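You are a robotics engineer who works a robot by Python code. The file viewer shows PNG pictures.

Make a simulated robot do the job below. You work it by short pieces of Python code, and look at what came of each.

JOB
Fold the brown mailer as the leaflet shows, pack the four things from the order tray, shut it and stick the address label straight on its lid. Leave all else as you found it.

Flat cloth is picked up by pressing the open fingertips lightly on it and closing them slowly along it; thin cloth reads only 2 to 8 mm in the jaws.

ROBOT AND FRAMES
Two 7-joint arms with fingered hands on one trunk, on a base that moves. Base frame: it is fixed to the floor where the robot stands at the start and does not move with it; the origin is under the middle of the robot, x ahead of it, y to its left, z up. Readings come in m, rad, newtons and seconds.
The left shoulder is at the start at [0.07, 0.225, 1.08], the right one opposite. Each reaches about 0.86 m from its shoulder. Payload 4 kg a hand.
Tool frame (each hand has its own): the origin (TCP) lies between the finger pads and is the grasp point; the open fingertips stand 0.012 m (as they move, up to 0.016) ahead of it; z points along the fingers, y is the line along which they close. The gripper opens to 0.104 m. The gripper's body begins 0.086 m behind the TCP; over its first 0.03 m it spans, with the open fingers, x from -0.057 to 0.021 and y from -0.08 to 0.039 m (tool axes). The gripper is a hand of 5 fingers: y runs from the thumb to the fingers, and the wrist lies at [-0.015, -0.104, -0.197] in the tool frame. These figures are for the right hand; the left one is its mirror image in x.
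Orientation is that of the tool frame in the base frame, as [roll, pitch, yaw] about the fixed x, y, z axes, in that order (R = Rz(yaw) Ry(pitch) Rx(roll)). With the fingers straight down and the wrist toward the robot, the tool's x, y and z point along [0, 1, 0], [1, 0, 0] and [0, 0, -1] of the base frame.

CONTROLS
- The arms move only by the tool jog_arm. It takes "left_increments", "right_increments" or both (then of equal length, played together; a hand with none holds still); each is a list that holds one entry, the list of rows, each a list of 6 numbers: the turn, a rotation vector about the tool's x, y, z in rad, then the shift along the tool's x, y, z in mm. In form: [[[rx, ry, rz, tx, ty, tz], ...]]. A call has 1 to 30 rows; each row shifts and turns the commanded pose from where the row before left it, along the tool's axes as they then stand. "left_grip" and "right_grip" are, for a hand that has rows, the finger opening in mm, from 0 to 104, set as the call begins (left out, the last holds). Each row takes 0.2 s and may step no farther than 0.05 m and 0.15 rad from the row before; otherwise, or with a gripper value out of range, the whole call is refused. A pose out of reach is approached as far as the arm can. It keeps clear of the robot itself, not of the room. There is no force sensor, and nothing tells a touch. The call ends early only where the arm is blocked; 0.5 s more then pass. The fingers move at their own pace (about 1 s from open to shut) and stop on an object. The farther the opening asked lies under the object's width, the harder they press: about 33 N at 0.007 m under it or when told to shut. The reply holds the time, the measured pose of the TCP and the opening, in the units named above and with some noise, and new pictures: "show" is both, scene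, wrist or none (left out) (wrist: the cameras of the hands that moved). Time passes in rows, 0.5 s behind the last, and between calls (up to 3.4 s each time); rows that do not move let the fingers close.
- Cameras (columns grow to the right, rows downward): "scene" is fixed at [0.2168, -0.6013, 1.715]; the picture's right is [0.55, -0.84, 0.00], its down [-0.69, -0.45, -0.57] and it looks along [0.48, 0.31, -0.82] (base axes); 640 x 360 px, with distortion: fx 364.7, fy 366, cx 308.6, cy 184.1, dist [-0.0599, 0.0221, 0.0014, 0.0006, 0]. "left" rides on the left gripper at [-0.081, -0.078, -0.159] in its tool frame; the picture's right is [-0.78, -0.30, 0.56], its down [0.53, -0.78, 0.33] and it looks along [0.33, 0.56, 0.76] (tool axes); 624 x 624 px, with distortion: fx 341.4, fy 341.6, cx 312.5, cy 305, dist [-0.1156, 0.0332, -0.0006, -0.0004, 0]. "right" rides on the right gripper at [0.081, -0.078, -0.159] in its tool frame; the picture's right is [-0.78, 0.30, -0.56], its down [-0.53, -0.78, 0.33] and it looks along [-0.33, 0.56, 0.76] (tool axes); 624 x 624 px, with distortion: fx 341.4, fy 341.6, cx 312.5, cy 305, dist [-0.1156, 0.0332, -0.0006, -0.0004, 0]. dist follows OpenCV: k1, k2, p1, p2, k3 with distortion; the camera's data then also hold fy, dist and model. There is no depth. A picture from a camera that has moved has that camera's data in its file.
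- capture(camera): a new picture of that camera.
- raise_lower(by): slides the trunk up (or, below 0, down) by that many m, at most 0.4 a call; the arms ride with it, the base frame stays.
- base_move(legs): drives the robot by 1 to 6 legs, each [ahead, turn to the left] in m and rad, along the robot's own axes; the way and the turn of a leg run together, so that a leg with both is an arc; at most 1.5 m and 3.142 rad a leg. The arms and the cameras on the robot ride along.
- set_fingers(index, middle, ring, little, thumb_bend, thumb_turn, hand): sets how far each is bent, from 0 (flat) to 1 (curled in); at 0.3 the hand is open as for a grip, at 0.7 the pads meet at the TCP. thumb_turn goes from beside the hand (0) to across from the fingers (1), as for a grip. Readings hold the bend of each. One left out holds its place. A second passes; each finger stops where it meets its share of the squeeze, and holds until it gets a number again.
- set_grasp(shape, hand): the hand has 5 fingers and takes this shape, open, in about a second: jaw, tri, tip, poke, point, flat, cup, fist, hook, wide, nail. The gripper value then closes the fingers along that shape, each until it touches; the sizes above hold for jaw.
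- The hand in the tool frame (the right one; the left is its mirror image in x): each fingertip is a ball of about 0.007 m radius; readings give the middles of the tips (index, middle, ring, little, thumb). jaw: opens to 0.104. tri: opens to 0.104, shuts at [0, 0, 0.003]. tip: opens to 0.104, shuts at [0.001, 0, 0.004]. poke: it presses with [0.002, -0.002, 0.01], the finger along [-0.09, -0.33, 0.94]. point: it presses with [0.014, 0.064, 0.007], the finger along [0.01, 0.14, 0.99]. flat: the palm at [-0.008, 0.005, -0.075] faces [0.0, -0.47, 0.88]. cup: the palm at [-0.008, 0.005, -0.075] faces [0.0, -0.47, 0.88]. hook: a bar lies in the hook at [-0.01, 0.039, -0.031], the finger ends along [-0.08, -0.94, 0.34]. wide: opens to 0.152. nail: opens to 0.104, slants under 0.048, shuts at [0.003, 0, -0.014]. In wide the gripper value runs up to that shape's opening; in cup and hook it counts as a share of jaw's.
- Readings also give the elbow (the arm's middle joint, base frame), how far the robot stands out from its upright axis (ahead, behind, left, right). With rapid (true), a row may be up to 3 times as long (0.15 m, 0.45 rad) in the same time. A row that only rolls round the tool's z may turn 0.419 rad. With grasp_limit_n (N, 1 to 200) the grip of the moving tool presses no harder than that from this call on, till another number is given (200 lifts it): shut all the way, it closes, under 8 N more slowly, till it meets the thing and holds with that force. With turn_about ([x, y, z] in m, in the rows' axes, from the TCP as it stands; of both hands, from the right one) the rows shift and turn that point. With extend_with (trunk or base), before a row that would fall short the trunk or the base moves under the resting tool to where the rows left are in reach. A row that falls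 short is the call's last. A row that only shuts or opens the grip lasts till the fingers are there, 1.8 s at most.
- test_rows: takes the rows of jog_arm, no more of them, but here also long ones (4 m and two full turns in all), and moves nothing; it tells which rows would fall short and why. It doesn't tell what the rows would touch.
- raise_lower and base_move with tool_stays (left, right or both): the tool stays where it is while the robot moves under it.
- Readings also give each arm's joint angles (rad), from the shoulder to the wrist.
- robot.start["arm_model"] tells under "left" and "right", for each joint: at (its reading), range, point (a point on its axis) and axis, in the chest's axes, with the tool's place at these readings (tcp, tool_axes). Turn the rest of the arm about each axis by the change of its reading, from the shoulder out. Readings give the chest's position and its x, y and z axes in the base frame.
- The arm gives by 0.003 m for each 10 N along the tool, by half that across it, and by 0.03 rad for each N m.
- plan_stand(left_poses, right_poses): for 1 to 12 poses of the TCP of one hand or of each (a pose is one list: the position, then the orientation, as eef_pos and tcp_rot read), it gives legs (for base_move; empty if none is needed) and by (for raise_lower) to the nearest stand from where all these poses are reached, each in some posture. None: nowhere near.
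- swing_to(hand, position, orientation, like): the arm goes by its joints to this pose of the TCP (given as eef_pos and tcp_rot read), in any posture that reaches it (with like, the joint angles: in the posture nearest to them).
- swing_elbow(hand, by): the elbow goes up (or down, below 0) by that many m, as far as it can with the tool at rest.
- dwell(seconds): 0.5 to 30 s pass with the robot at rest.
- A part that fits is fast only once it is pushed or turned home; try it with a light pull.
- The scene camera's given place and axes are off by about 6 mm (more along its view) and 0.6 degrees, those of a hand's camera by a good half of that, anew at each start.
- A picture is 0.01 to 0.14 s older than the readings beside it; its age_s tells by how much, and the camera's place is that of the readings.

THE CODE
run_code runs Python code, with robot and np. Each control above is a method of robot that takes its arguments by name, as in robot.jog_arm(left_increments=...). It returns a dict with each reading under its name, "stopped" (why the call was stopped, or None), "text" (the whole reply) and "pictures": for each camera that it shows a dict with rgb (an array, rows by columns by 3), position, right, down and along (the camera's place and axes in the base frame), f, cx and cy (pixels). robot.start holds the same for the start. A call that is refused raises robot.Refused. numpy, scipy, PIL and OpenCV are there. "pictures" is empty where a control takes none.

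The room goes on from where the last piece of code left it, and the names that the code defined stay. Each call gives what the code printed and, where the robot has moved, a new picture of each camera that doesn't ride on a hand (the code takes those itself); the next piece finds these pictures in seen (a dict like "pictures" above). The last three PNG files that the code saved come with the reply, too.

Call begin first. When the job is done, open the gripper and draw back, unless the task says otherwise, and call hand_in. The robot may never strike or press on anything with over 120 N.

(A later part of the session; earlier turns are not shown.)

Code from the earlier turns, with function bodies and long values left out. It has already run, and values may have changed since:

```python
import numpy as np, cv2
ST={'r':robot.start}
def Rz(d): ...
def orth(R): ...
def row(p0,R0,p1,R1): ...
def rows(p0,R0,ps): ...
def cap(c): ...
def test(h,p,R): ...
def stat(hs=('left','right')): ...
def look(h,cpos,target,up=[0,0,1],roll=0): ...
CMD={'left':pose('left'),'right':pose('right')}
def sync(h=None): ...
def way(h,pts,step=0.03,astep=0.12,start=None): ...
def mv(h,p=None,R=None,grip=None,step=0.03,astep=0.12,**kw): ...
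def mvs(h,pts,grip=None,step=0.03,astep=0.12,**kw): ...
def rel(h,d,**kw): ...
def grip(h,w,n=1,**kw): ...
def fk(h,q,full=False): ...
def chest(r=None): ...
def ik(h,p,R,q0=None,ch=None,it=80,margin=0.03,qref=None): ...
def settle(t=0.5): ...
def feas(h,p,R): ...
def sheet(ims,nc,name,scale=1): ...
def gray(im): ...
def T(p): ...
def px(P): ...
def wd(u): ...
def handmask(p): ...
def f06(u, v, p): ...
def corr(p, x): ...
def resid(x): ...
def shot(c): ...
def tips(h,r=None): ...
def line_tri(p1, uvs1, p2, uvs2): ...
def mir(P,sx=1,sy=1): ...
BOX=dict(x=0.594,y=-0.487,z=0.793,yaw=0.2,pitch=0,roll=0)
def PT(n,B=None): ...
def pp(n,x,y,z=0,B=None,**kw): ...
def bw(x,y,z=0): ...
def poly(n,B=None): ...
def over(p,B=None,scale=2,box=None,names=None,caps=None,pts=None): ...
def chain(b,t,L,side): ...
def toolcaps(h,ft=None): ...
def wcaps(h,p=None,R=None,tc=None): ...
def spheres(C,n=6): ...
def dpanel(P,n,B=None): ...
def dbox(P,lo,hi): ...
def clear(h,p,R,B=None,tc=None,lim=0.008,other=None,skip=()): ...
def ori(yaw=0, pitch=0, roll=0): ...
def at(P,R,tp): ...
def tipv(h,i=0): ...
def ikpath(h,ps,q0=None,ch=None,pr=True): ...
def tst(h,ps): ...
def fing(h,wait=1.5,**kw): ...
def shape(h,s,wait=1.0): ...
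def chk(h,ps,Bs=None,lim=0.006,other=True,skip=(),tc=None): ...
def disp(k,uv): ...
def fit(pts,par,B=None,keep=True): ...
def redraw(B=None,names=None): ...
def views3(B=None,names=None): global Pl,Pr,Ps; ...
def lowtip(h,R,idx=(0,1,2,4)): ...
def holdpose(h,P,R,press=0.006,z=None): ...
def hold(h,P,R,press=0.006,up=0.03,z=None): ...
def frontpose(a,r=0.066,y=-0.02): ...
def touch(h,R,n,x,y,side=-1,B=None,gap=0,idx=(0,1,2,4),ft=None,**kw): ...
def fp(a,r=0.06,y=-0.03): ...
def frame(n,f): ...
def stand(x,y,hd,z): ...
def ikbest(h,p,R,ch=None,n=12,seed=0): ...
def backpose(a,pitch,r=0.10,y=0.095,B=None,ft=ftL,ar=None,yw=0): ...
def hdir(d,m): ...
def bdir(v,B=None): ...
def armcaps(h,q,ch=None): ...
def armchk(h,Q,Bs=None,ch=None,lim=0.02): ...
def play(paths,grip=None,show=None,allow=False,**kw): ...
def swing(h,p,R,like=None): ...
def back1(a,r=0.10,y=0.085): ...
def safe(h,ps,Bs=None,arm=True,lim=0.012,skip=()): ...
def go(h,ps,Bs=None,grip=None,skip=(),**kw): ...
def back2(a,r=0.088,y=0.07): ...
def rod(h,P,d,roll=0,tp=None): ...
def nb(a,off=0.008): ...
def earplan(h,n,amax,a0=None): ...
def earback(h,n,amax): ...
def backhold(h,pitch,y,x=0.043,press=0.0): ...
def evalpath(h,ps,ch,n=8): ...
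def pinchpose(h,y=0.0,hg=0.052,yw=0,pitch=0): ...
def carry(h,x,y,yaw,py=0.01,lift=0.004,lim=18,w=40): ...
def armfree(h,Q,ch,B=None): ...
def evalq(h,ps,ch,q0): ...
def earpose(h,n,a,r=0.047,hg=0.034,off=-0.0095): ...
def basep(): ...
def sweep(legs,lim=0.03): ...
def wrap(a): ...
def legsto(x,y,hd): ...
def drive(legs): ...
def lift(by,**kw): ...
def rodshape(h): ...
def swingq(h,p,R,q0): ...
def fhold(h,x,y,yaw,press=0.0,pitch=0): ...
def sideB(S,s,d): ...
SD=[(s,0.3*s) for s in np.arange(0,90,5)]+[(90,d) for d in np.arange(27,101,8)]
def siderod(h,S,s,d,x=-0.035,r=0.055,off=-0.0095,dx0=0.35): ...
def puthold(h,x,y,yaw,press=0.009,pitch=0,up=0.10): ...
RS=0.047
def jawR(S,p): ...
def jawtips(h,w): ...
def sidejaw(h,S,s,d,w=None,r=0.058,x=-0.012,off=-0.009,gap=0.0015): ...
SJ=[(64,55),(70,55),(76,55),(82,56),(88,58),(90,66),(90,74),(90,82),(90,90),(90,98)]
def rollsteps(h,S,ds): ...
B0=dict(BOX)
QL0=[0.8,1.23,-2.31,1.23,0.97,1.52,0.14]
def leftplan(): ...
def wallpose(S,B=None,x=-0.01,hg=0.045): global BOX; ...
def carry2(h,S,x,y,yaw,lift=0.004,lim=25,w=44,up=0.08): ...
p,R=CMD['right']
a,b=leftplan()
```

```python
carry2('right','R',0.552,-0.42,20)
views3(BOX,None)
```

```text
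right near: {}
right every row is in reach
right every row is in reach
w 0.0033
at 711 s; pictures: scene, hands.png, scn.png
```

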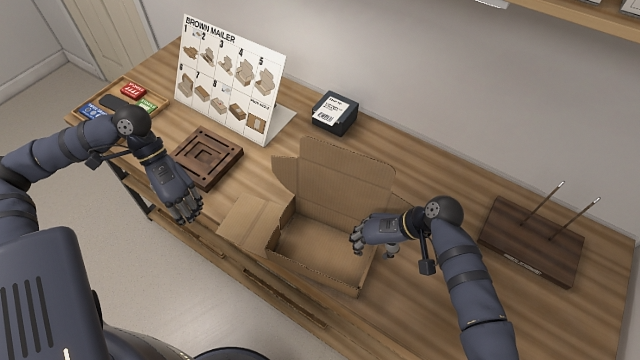

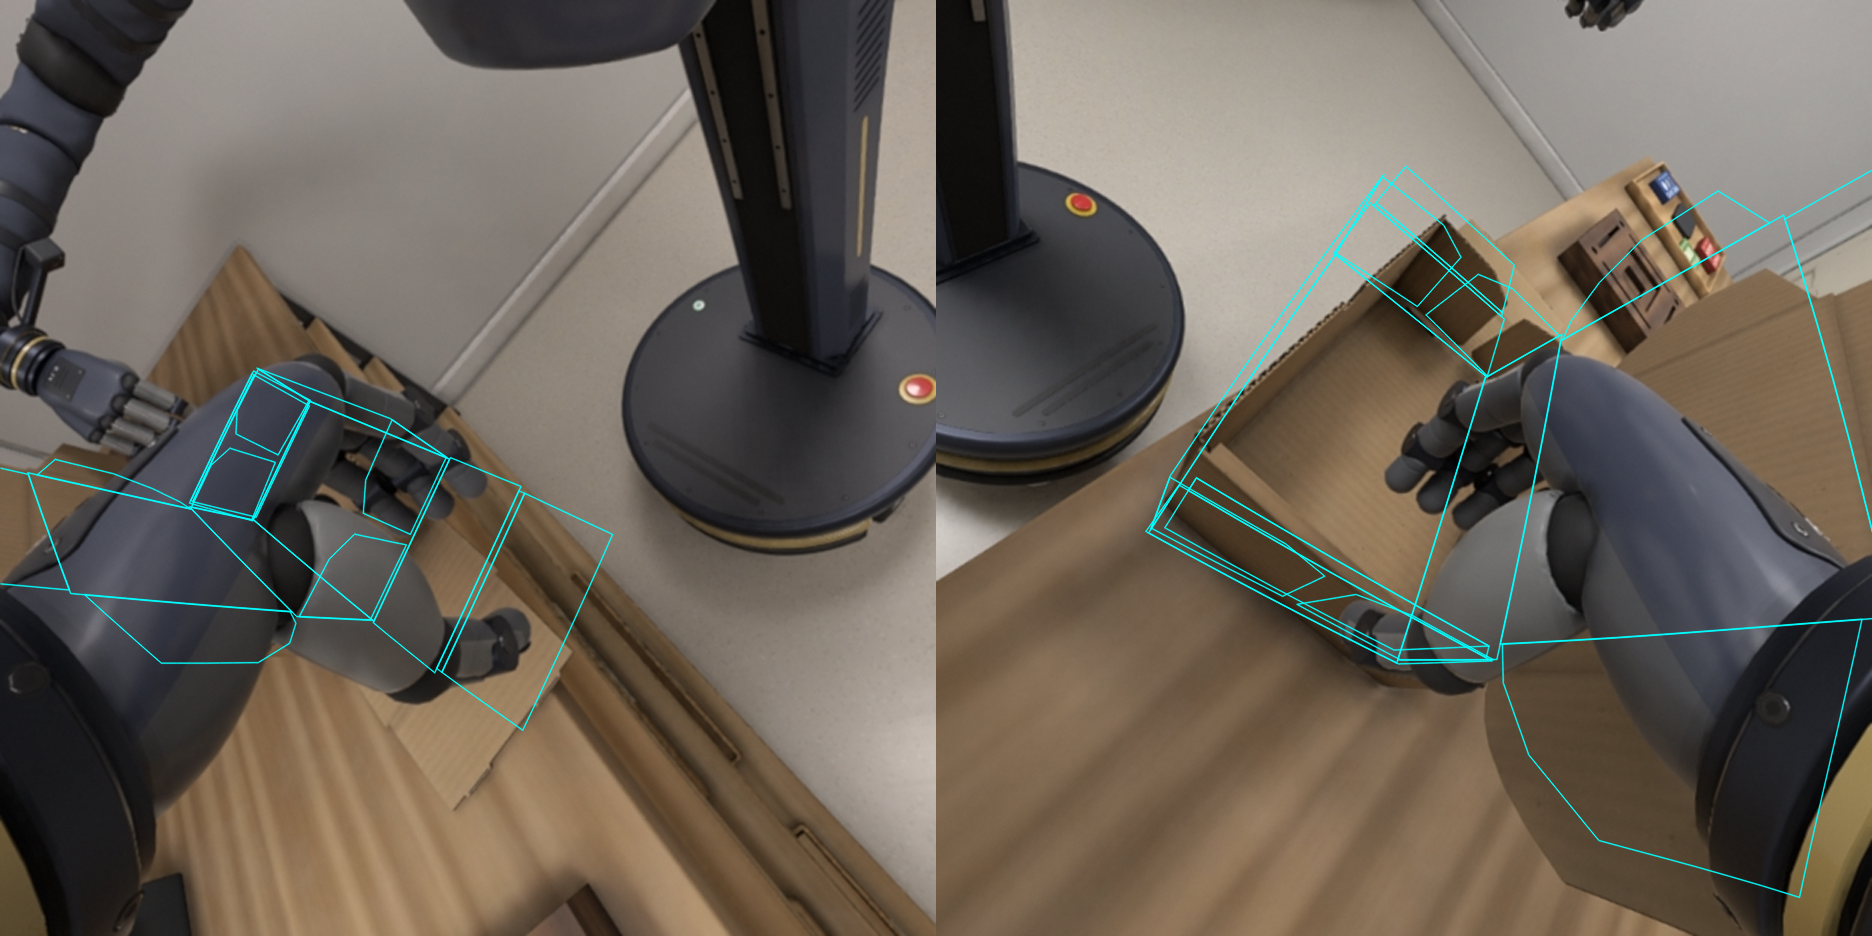

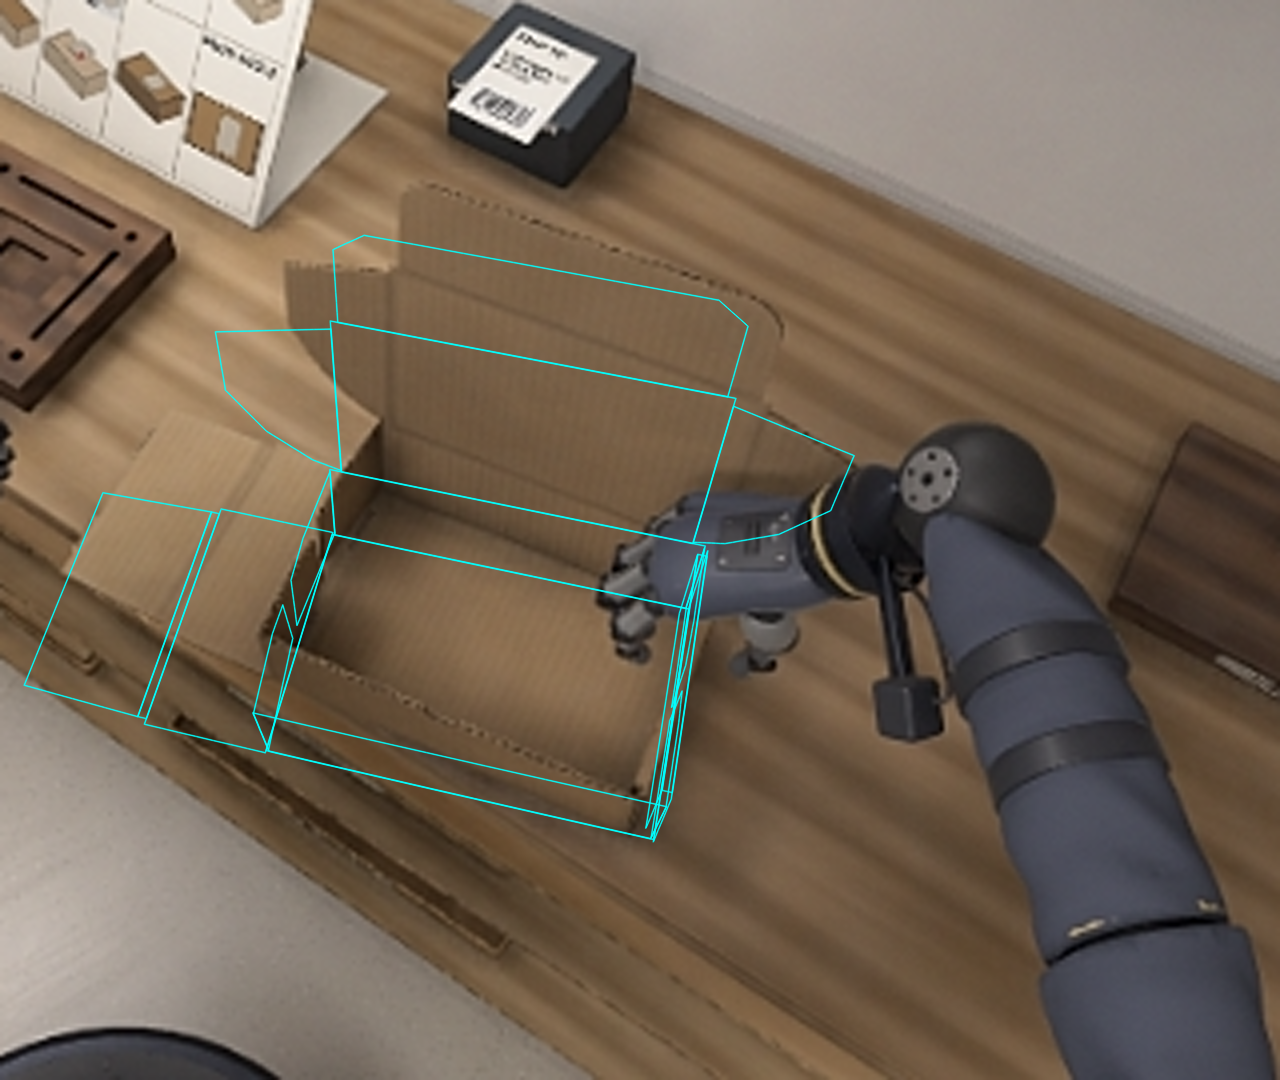

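```python
fit([('h',(454,810),'iL',(0.079,0.299)),('h',(571,651),'iL',(-0.079,0.299)),('h',(1446,216),'front',(-0.1645,0.1255)),('h',(1767,269),'wL',(0.291,0.191)),('s',(174,413),'iL',(0.079,0.299)),('s',(65,569),'iL',(-0.079,0.299)),('s',(286,262),'wL',(0.291,0.191)),('s',(633,795),'front',(-0.1645,-0.1255)),('s',(630,833),'floor',(-0.0815,-0.1275))],['x','y','yaw','front','back'],BOX,True)
shape('right','tri');grip('right',44);settle(1.0);print(ST['r']['right_fingertips'])
carry2('right','R',0.552,-0.42,19,lim=20)
views3(BOX,None)
```

```text
{'x': 0.576, 'y': -0.4144, 'yaw': 8.3, 'front': 85.5, 'back': 87.0} res [5.5 2.6 0.2 0.2 2.8 1.7 0.7 1.3 0.5]
[[0.0095, 0.0296, 0.0043], [-0.0092, 0.029, 0.0041], [-0.0247, -0.0069, -0.0552], [-0.0362, -0.0078, -0.0619], [0.0005, -0.0294, 0.0025]]
right near: {}
right every row is in reach
right at [ 0.5857 -0.5354  0.9187] err mm [1.8 2.6 0.7] deg [-0.2  0.  -0. ] w 0.0437
right every row is in reach
right at [ 0.5845 -0.533   0.8426] err mm [0.6 5.  4.6] deg [-0.1 -0.6  0. ] w 0.0437
right at [ 0.584  -0.5357  0.8409] err mm [0.1 2.3 2.9] deg [-0.1 -0.4  0.1] w 0.0039
w 0.0039
right at [ 0.5828 -0.5391  0.8415] err mm [0.  0.9 3.5] deg [ 0.1 -0.2 -0. ] w 0.0032
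right at [ 0.5841 -0.5384  0.8438] err mm [1.3 1.6 5.8] deg [ 0.4 -0.8 -0.2] w 0.0435
at 727 s; pictures: scene, hands.png, scn.png
```

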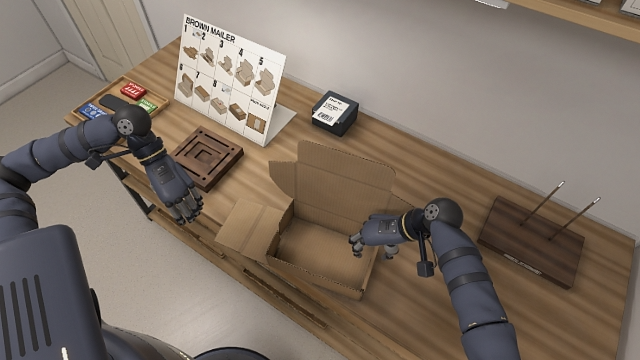

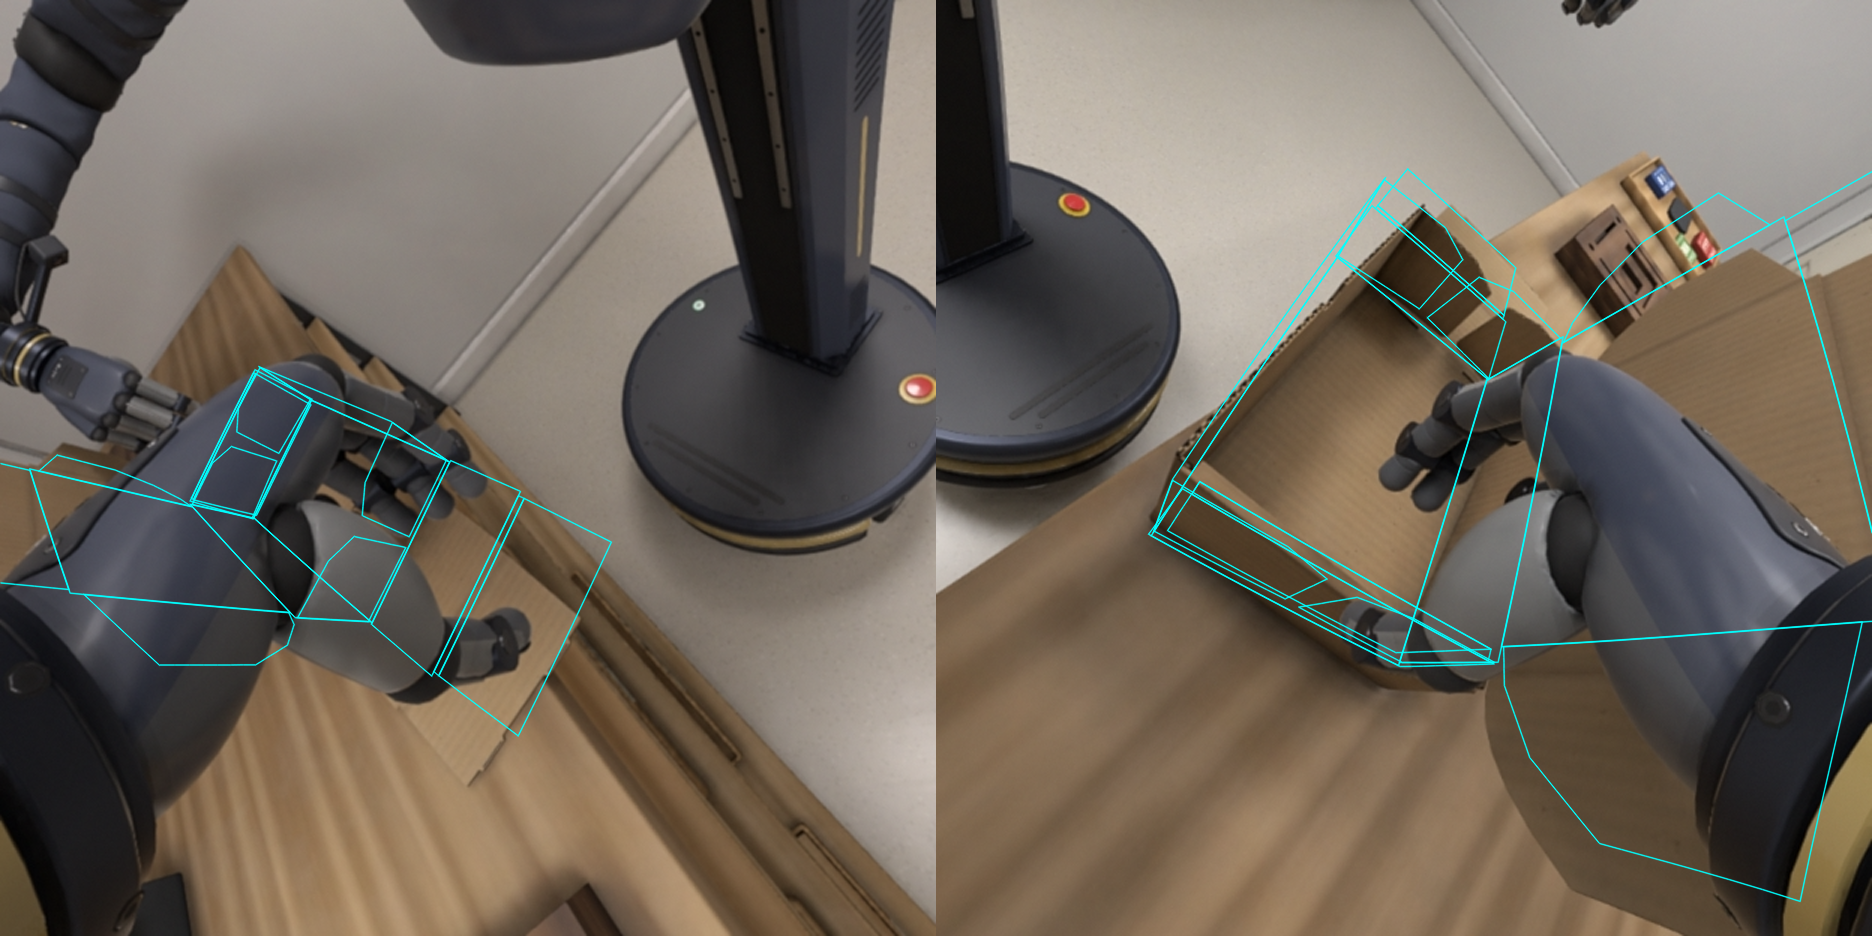

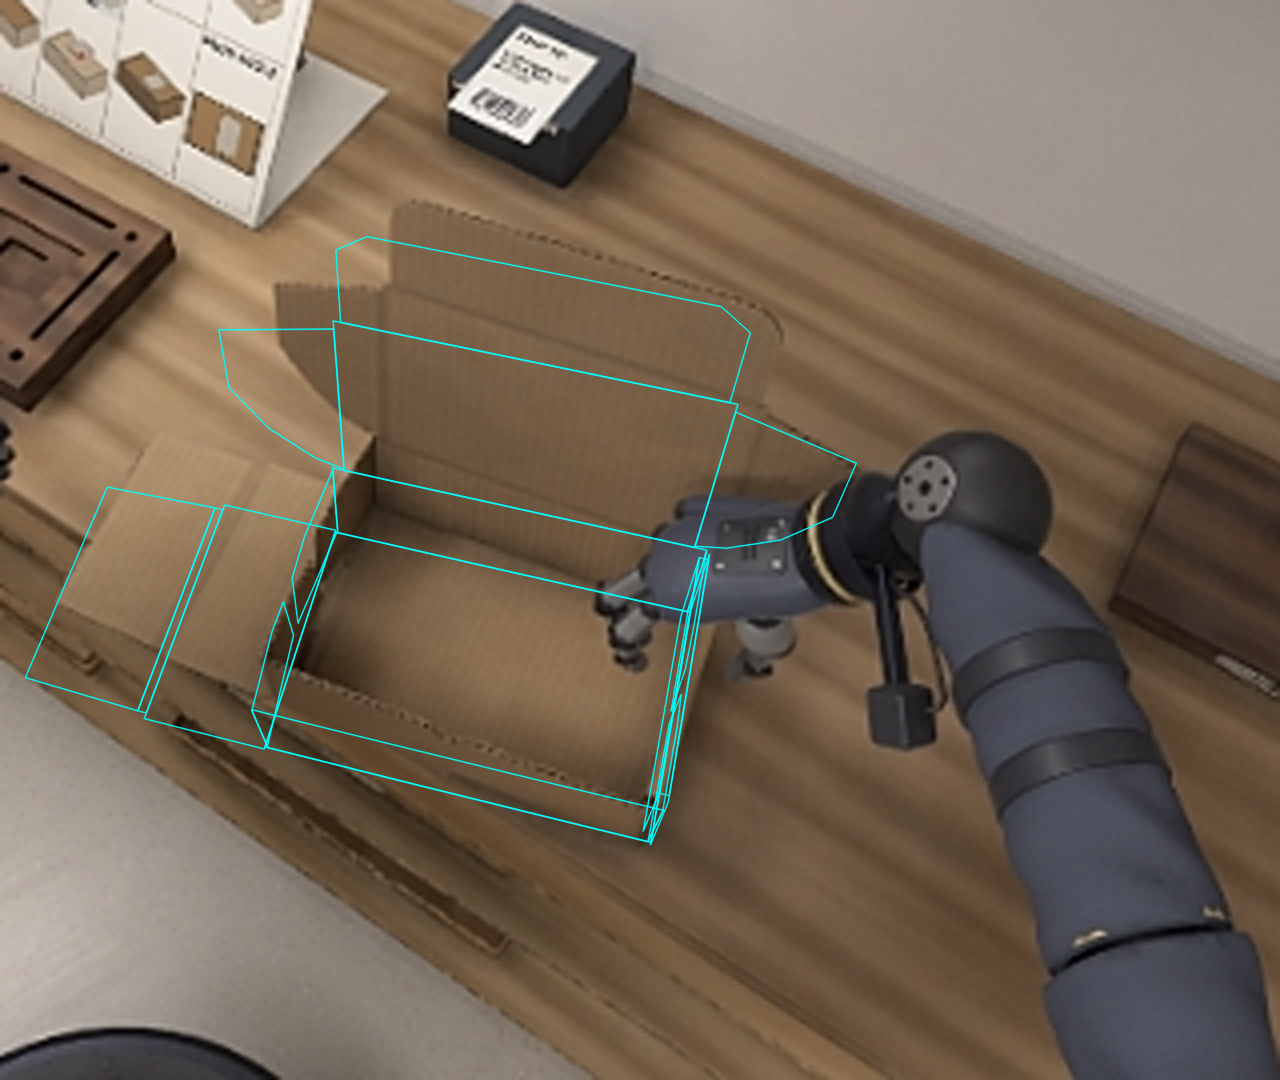

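```python
fit([('h',(470,785),'iL',(0.079,0.299)),('h',(580,617),'iL',(-0.079,0.299)),('h',(1424,206),'front',(-0.1645,0.1255)),('h',(1752,249),'wL',(0.291,0.191)),('s',(160,432),'iL',(0.079,0.299)),('s',(60,602),'iL',(-0.079,0.299)),('s',(275,284),'wL',(0.291,0.191)),('s',(645,806),'front',(-0.1645,-0.1255)),('s',(640,843),'floor',(-0.0815,-0.1275))],['x','y','yaw','front','back'],BOX,True)
p,R=CMD['right'];go('right',way('right',[p+bdir([-0.02,-0.08,0.03])]));shape('right','jaw');grip('right',6,grasp_limit_n=200)
P,R=pinchpose('left',0.01)
ps=way('left',[(np.array([0.42,-0.25,0.96]),Rz(BOX['yaw'])@ori(-45,0)),(P+[0,0,0.07],R)])
go('left',ps,grip=44);stat()
carry('left',0.552,-0.42,16,lim=15,w=44)
views3(BOX,None)
```

```text
{'x': 0.5678, 'y': -0.4212, 'yaw': 11.0, 'front': 85.2, 'back': 86.9} res [5.6 3.3 0.5 0.4 1.4 2.  0.8 1.7 0.1]
right near: {}
right every row is in reach
left near: {}
left every row is in reach
left [ 0.4792 -0.4283  0.9172] [ 3.132 -0.002  1.762] w 0.0427 q [ 1.497 -0.038 -1.614  1.871  0.883 -1.813  1.929] elb [0.4278, -0.1292, 1.1193]
right [ 0.5782 -0.6219  0.949 ] [ 3.141  0.    -2.809] w 0.0049 q [ 1.607  1.089 -1.62   1.464 -0.911  1.471  1.674] elb [0.3424, -0.8393, 1.148]
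t 737.5 base [0.0516, -0.3627, 0.104] chest [0.0504, -0.3602, 1.1446]
left every row is in reach
w 0.0
at 746 s; pictures: scene, hands.png, scn.png
```

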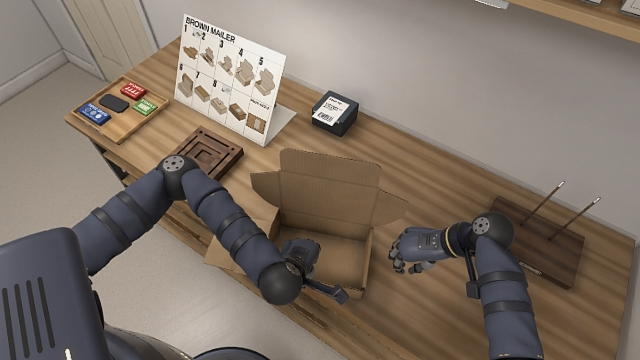

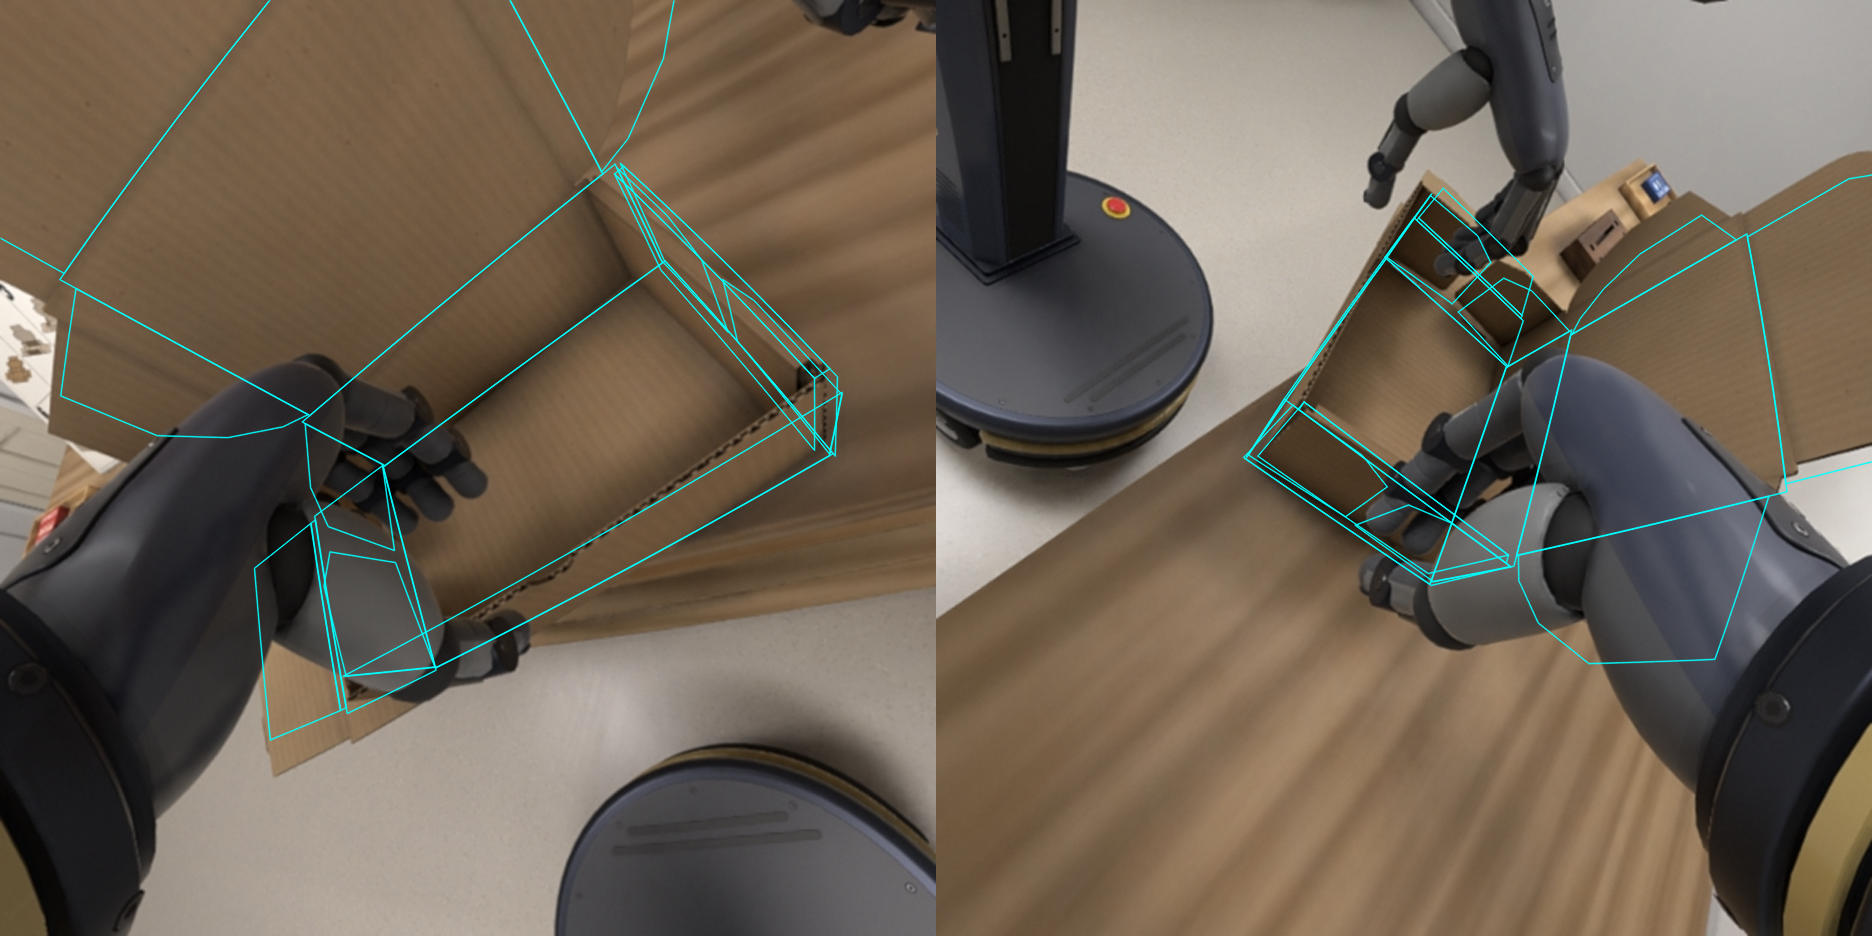

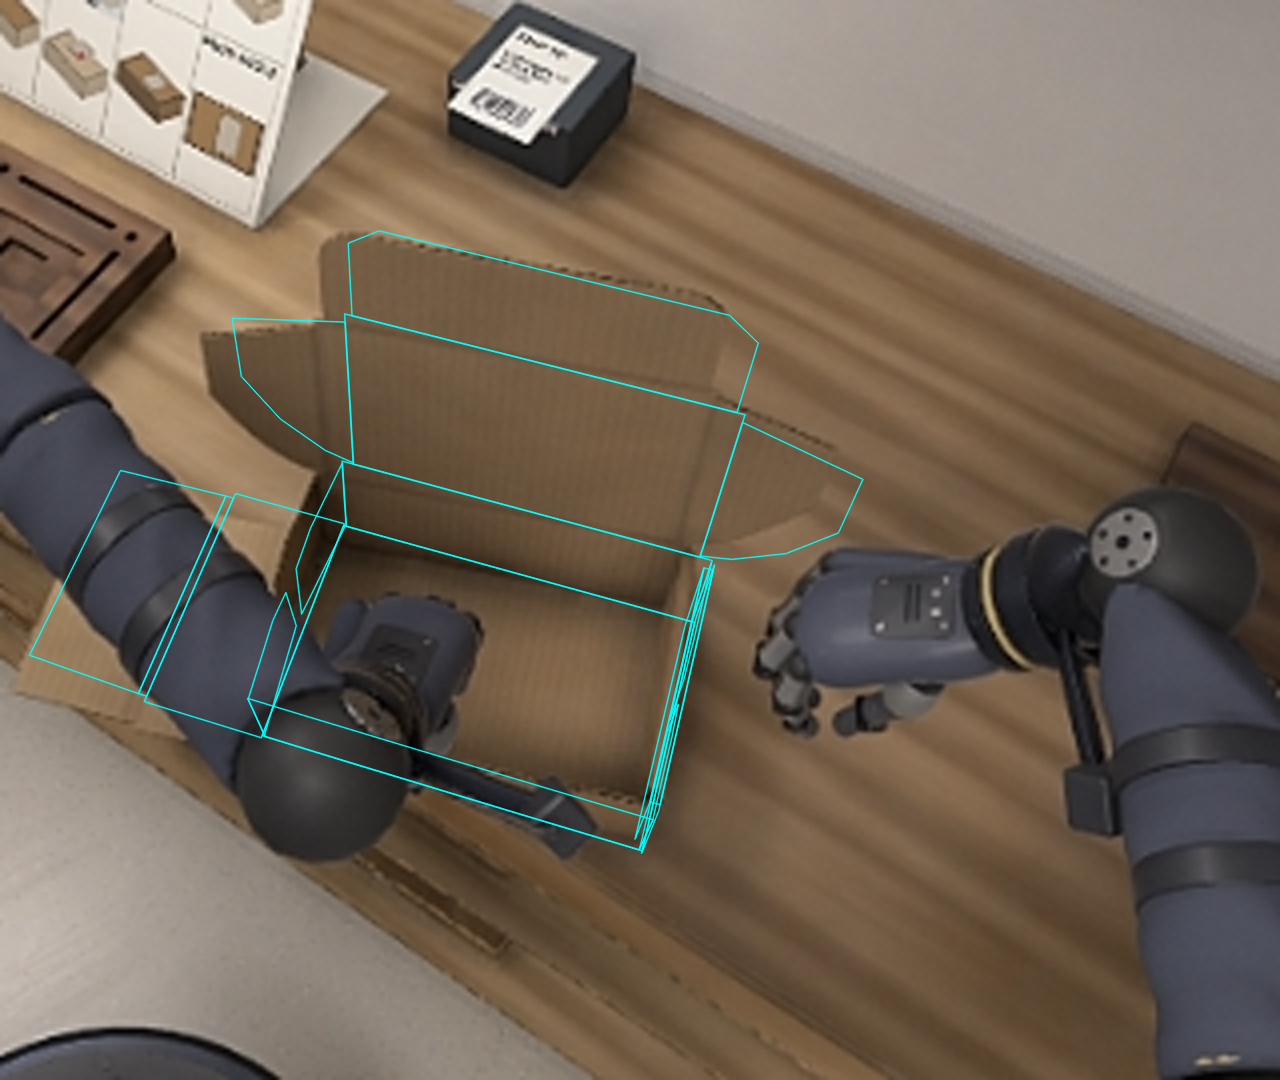

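```python
fit([('h',(274,777),'iL',(-0.079,0.299)),('h',(352,742),'sL',(-0.0815,0.211)),('h',(825,372),'front',(-0.1645,-0.1255)),('h',(48,431),'wL',(0.291,0.191)),('h',(1425,170),'iL',(-0.079,0.299)),('h',(1690,192),'wL',(0.291,0.191)),('s',(17,692),'iL',(-0.079,0.299)),('s',(202,334),'wL',(0.291,0.191)),('s',(834,446),'wR',(0.291,-0.191)),('s',(650,802),'front',(-0.1645,-0.1255))],['x','y','yaw','front','back'],BOX,True)
a,b=leftplan();chk('left',a,lim=0.03,other=False,skip=('iL',))
lift(0.26)
drive(legsto(0.05,BOX['y']-0.075,-5));stat()
```

```text
{'x': 0.5498, 'y': -0.4133, 'yaw': 20.9, 'front': 84.3, 'back': 86.8} res [1.1 3.3 0.4 2.4 0.6 0.8 1.4 0.6 1.4 1.7]
left near: {'eFL': ('f01', 7, 9), 'eBL': ('f22', 11, 9)}
chest [ 0.051 -0.36   1.4  ] None
[[0.0, 1.454], [-0.126, 0.0], [0.0, -1.645]] {}
None
[ 0.0472 -0.4844 -0.113 ]
left [ 0.4394 -0.646   1.1753] [ 3.136 -0.005  1.637] w 0.0432 q [ 1.485 -0.093 -1.602  1.855  0.906 -1.899  2.028] elb [0.4613, -0.3566, 1.3719]
right [ 0.5076 -0.8536  1.2074] [ 3.14   0.002 -3.02 ] w 0.0049 q [ 1.625  1.087 -1.632  1.461 -0.901  1.477  1.676] elb [0.2323, -1.0161, 1.4072]
t 760.3 base [0.0472, -0.4844, -0.113] chest [0.0472, -0.4853, 1.4005]
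at 760 s; pictures: scene
```

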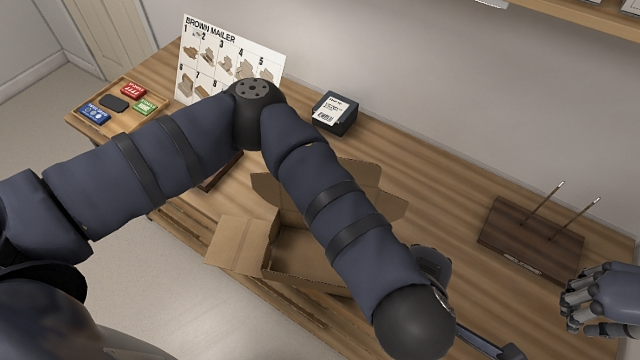

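```python
p0,R0=siderod('left','L',0,0,off=-0.028,r=RS)
swingq('left',p0+bdir([-0.04,0.09,0.03])+[0,0,0.26],R0,QL0)
rodshape('left')
P,R=fhold('right',-0.005,-0.04,70,-0.005)
go('right',way('right',[(P+[0,0,0.12+0.26],R)]))
lift(-0.26)
views3(BOX,None);stat();print(ST['r']['left_fingertips'])
```

```text
ik [ 0.63  1.3  -2.35  1.22  1.01  1.71  0.04] 0.0
left swung, err [-0.0005  0.0006  0.0003] [ 0.524  1.325 -2.199  1.222  0.969  1.686  0.061]
right near: {}
right every row is in reach
chest [ 0.048 -0.484  1.143] None
left [ 0.3358 -0.0688  0.7063] [2.252 0.    0.709] w 0.0557 q [ 0.567  1.312 -2.264  1.218  0.991  1.7    0.052] elb [0.2215, 0.0398, 1.0528]
right [ 0.5557 -0.4623  0.9302] [-3.138 -0.003 -3.126] w 0.0049 q [ 1.639  0.283 -1.712  1.456 -1.098  0.925  2.456] elb [0.4027, -0.8229, 1.1624]
t 777.0 base [0.0473, -0.4844, -0.113] chest [0.0481, -0.4839, 1.1426]
[[-0.012, 0.0959, -0.0241], [0.0102, -0.0063, -0.0572], [0.0253, -0.0087, -0.0632], [0.0363, -0.0098, -0.0672], [-0.0177, 0.0259, -0.022]]
at 777 s; pictures: scene, hands.png, scn.png
```

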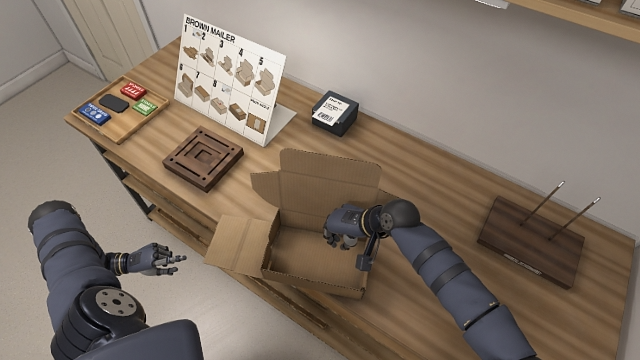

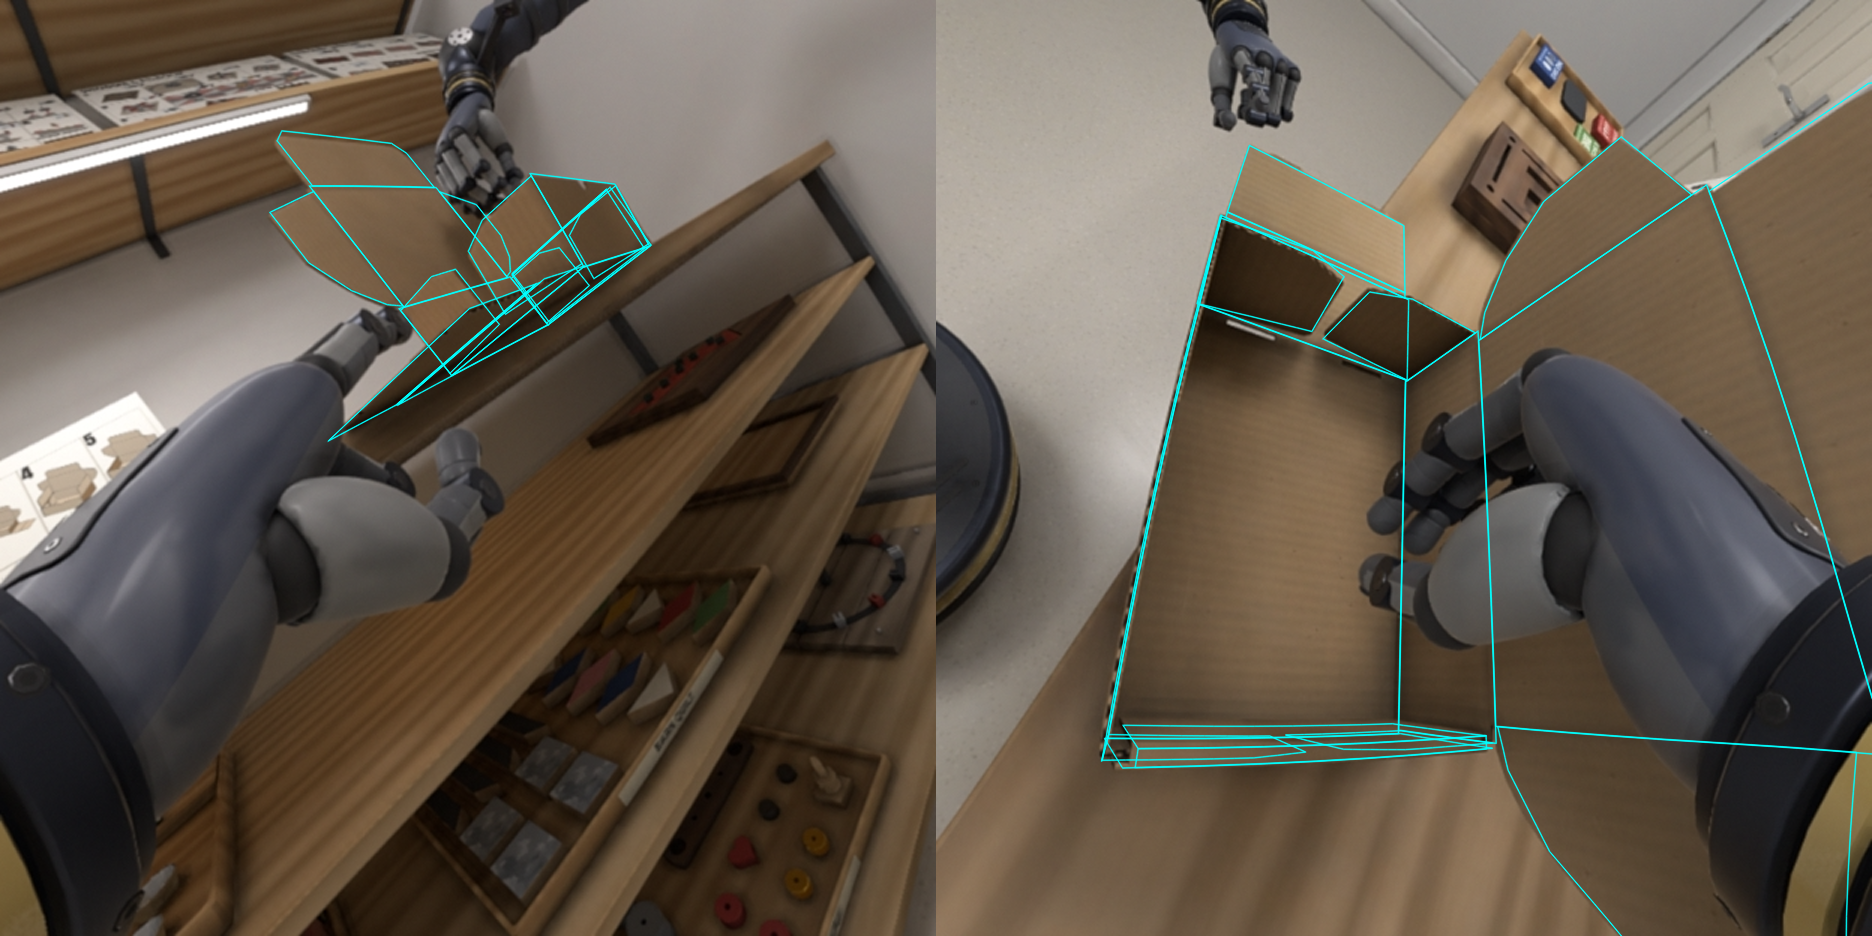

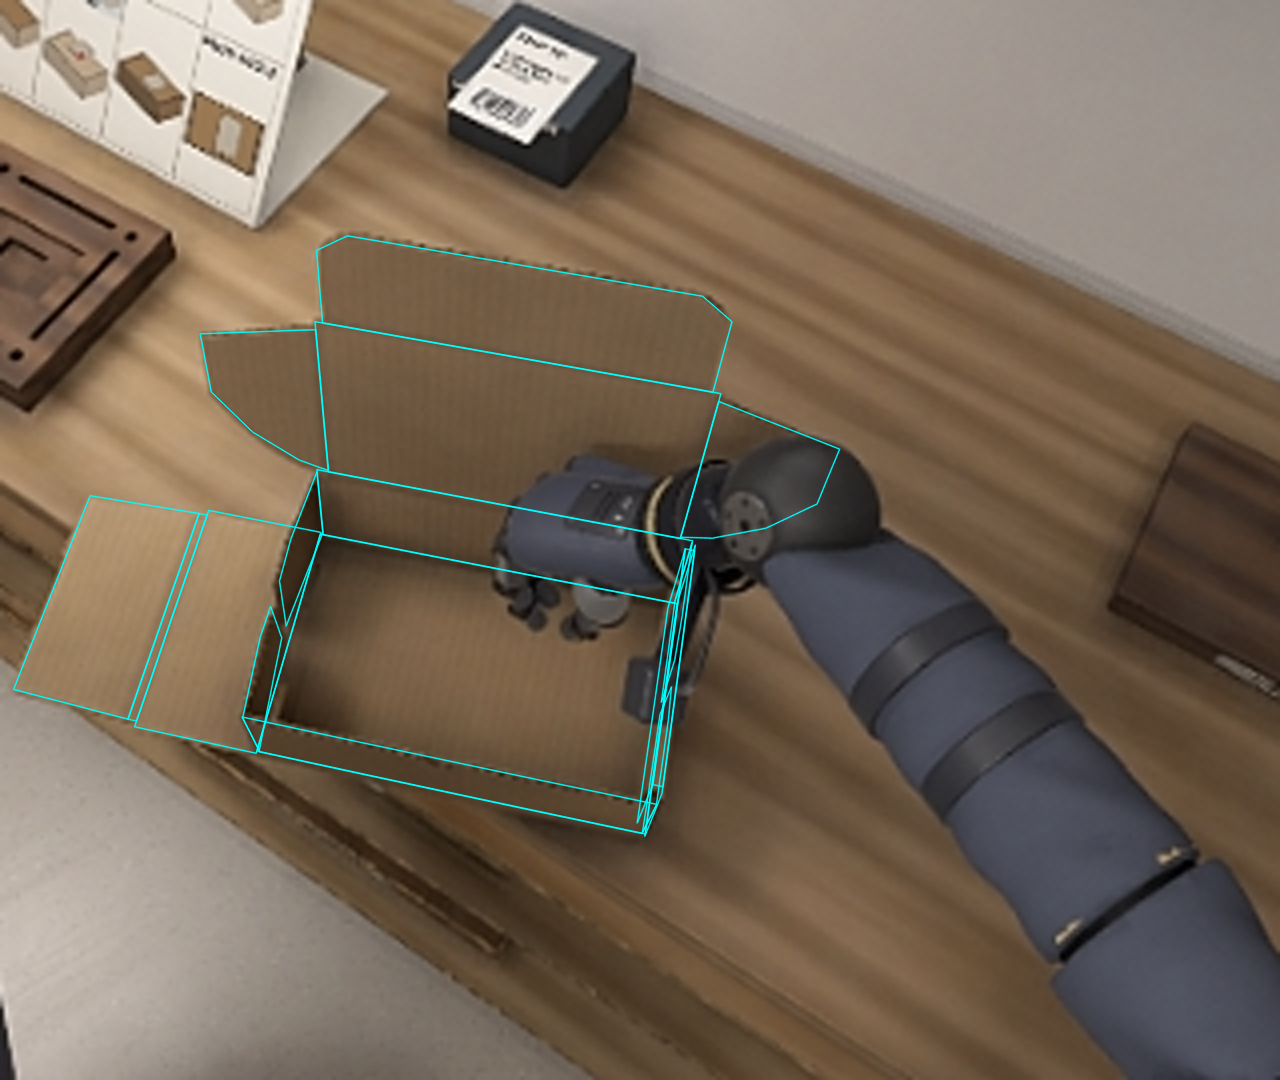

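```python
puthold('right',-0.005,-0.045,70,up=0.11)
go('left',way('left',[(p0+bdir([-0.02,0.07,0]),R0),(p0,R0)],step=0.025))
sd=SD[:21]
ps=way('left',[siderod('left','L',0,0,r=RS)],step=0.007);Bs=[BOX]*len(ps)
ps+=[siderod('left','L',s,d,r=RS) for s,d in sd];Bs+=[sideB('L',s,d) for s,d in sd]
go('left',ps,Bs);BOX.update(sideB('L',*sd[-1]),eFL=90,eBL=90)
views3(BOX,None);print(tipv('left'));stat()
```

```text
right near: {'floor': ('t2', -8, 10), 'table': ('f12', -7, 10)}
right every row is in reach
right at [ 0.5608 -0.4659  0.8052] err mm [1.7 1.  9.1] deg [-0.1 -0.6 -0.1] w 0.0079
left near: {}
left every row is in reach
left at [ 0.4031 -0.1416  0.6763] err mm [-2.5 -2.3  0.8] deg [ 0.1 -0.3 -0.2] w 0.0557
left near: {'iL': ('f01', -6, 2)}
left every row is in reach
left at [ 0.4524 -0.2435  0.8909] err mm [-3.4 -2.   0. ] deg [-0.3 -0.1 -0.7] w 0.0546
[-0.0099  0.0952 -0.0233]
left [ 0.4524 -0.2435  0.8909] [3.051 0.    0.395] w 0.0546 q [-0.134  1.873 -0.291  2.225 -0.892  0.456  2.173] elb [0.2105, 0.0439, 1.2327]
right [ 0.5613 -0.4661  0.8054] [ 3.14   0.009 -3.129] w 0.0053 q [ 1.422  0.246 -1.792  1.346 -1.185  0.777  2.316] elb [0.4057, -0.8161, 1.0873]
t 786.4 base [0.0472, -0.4844, -0.113] chest [0.0457, -0.484, 1.1425]
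at 786 s; pictures: scene, hands.png, scn.png
```

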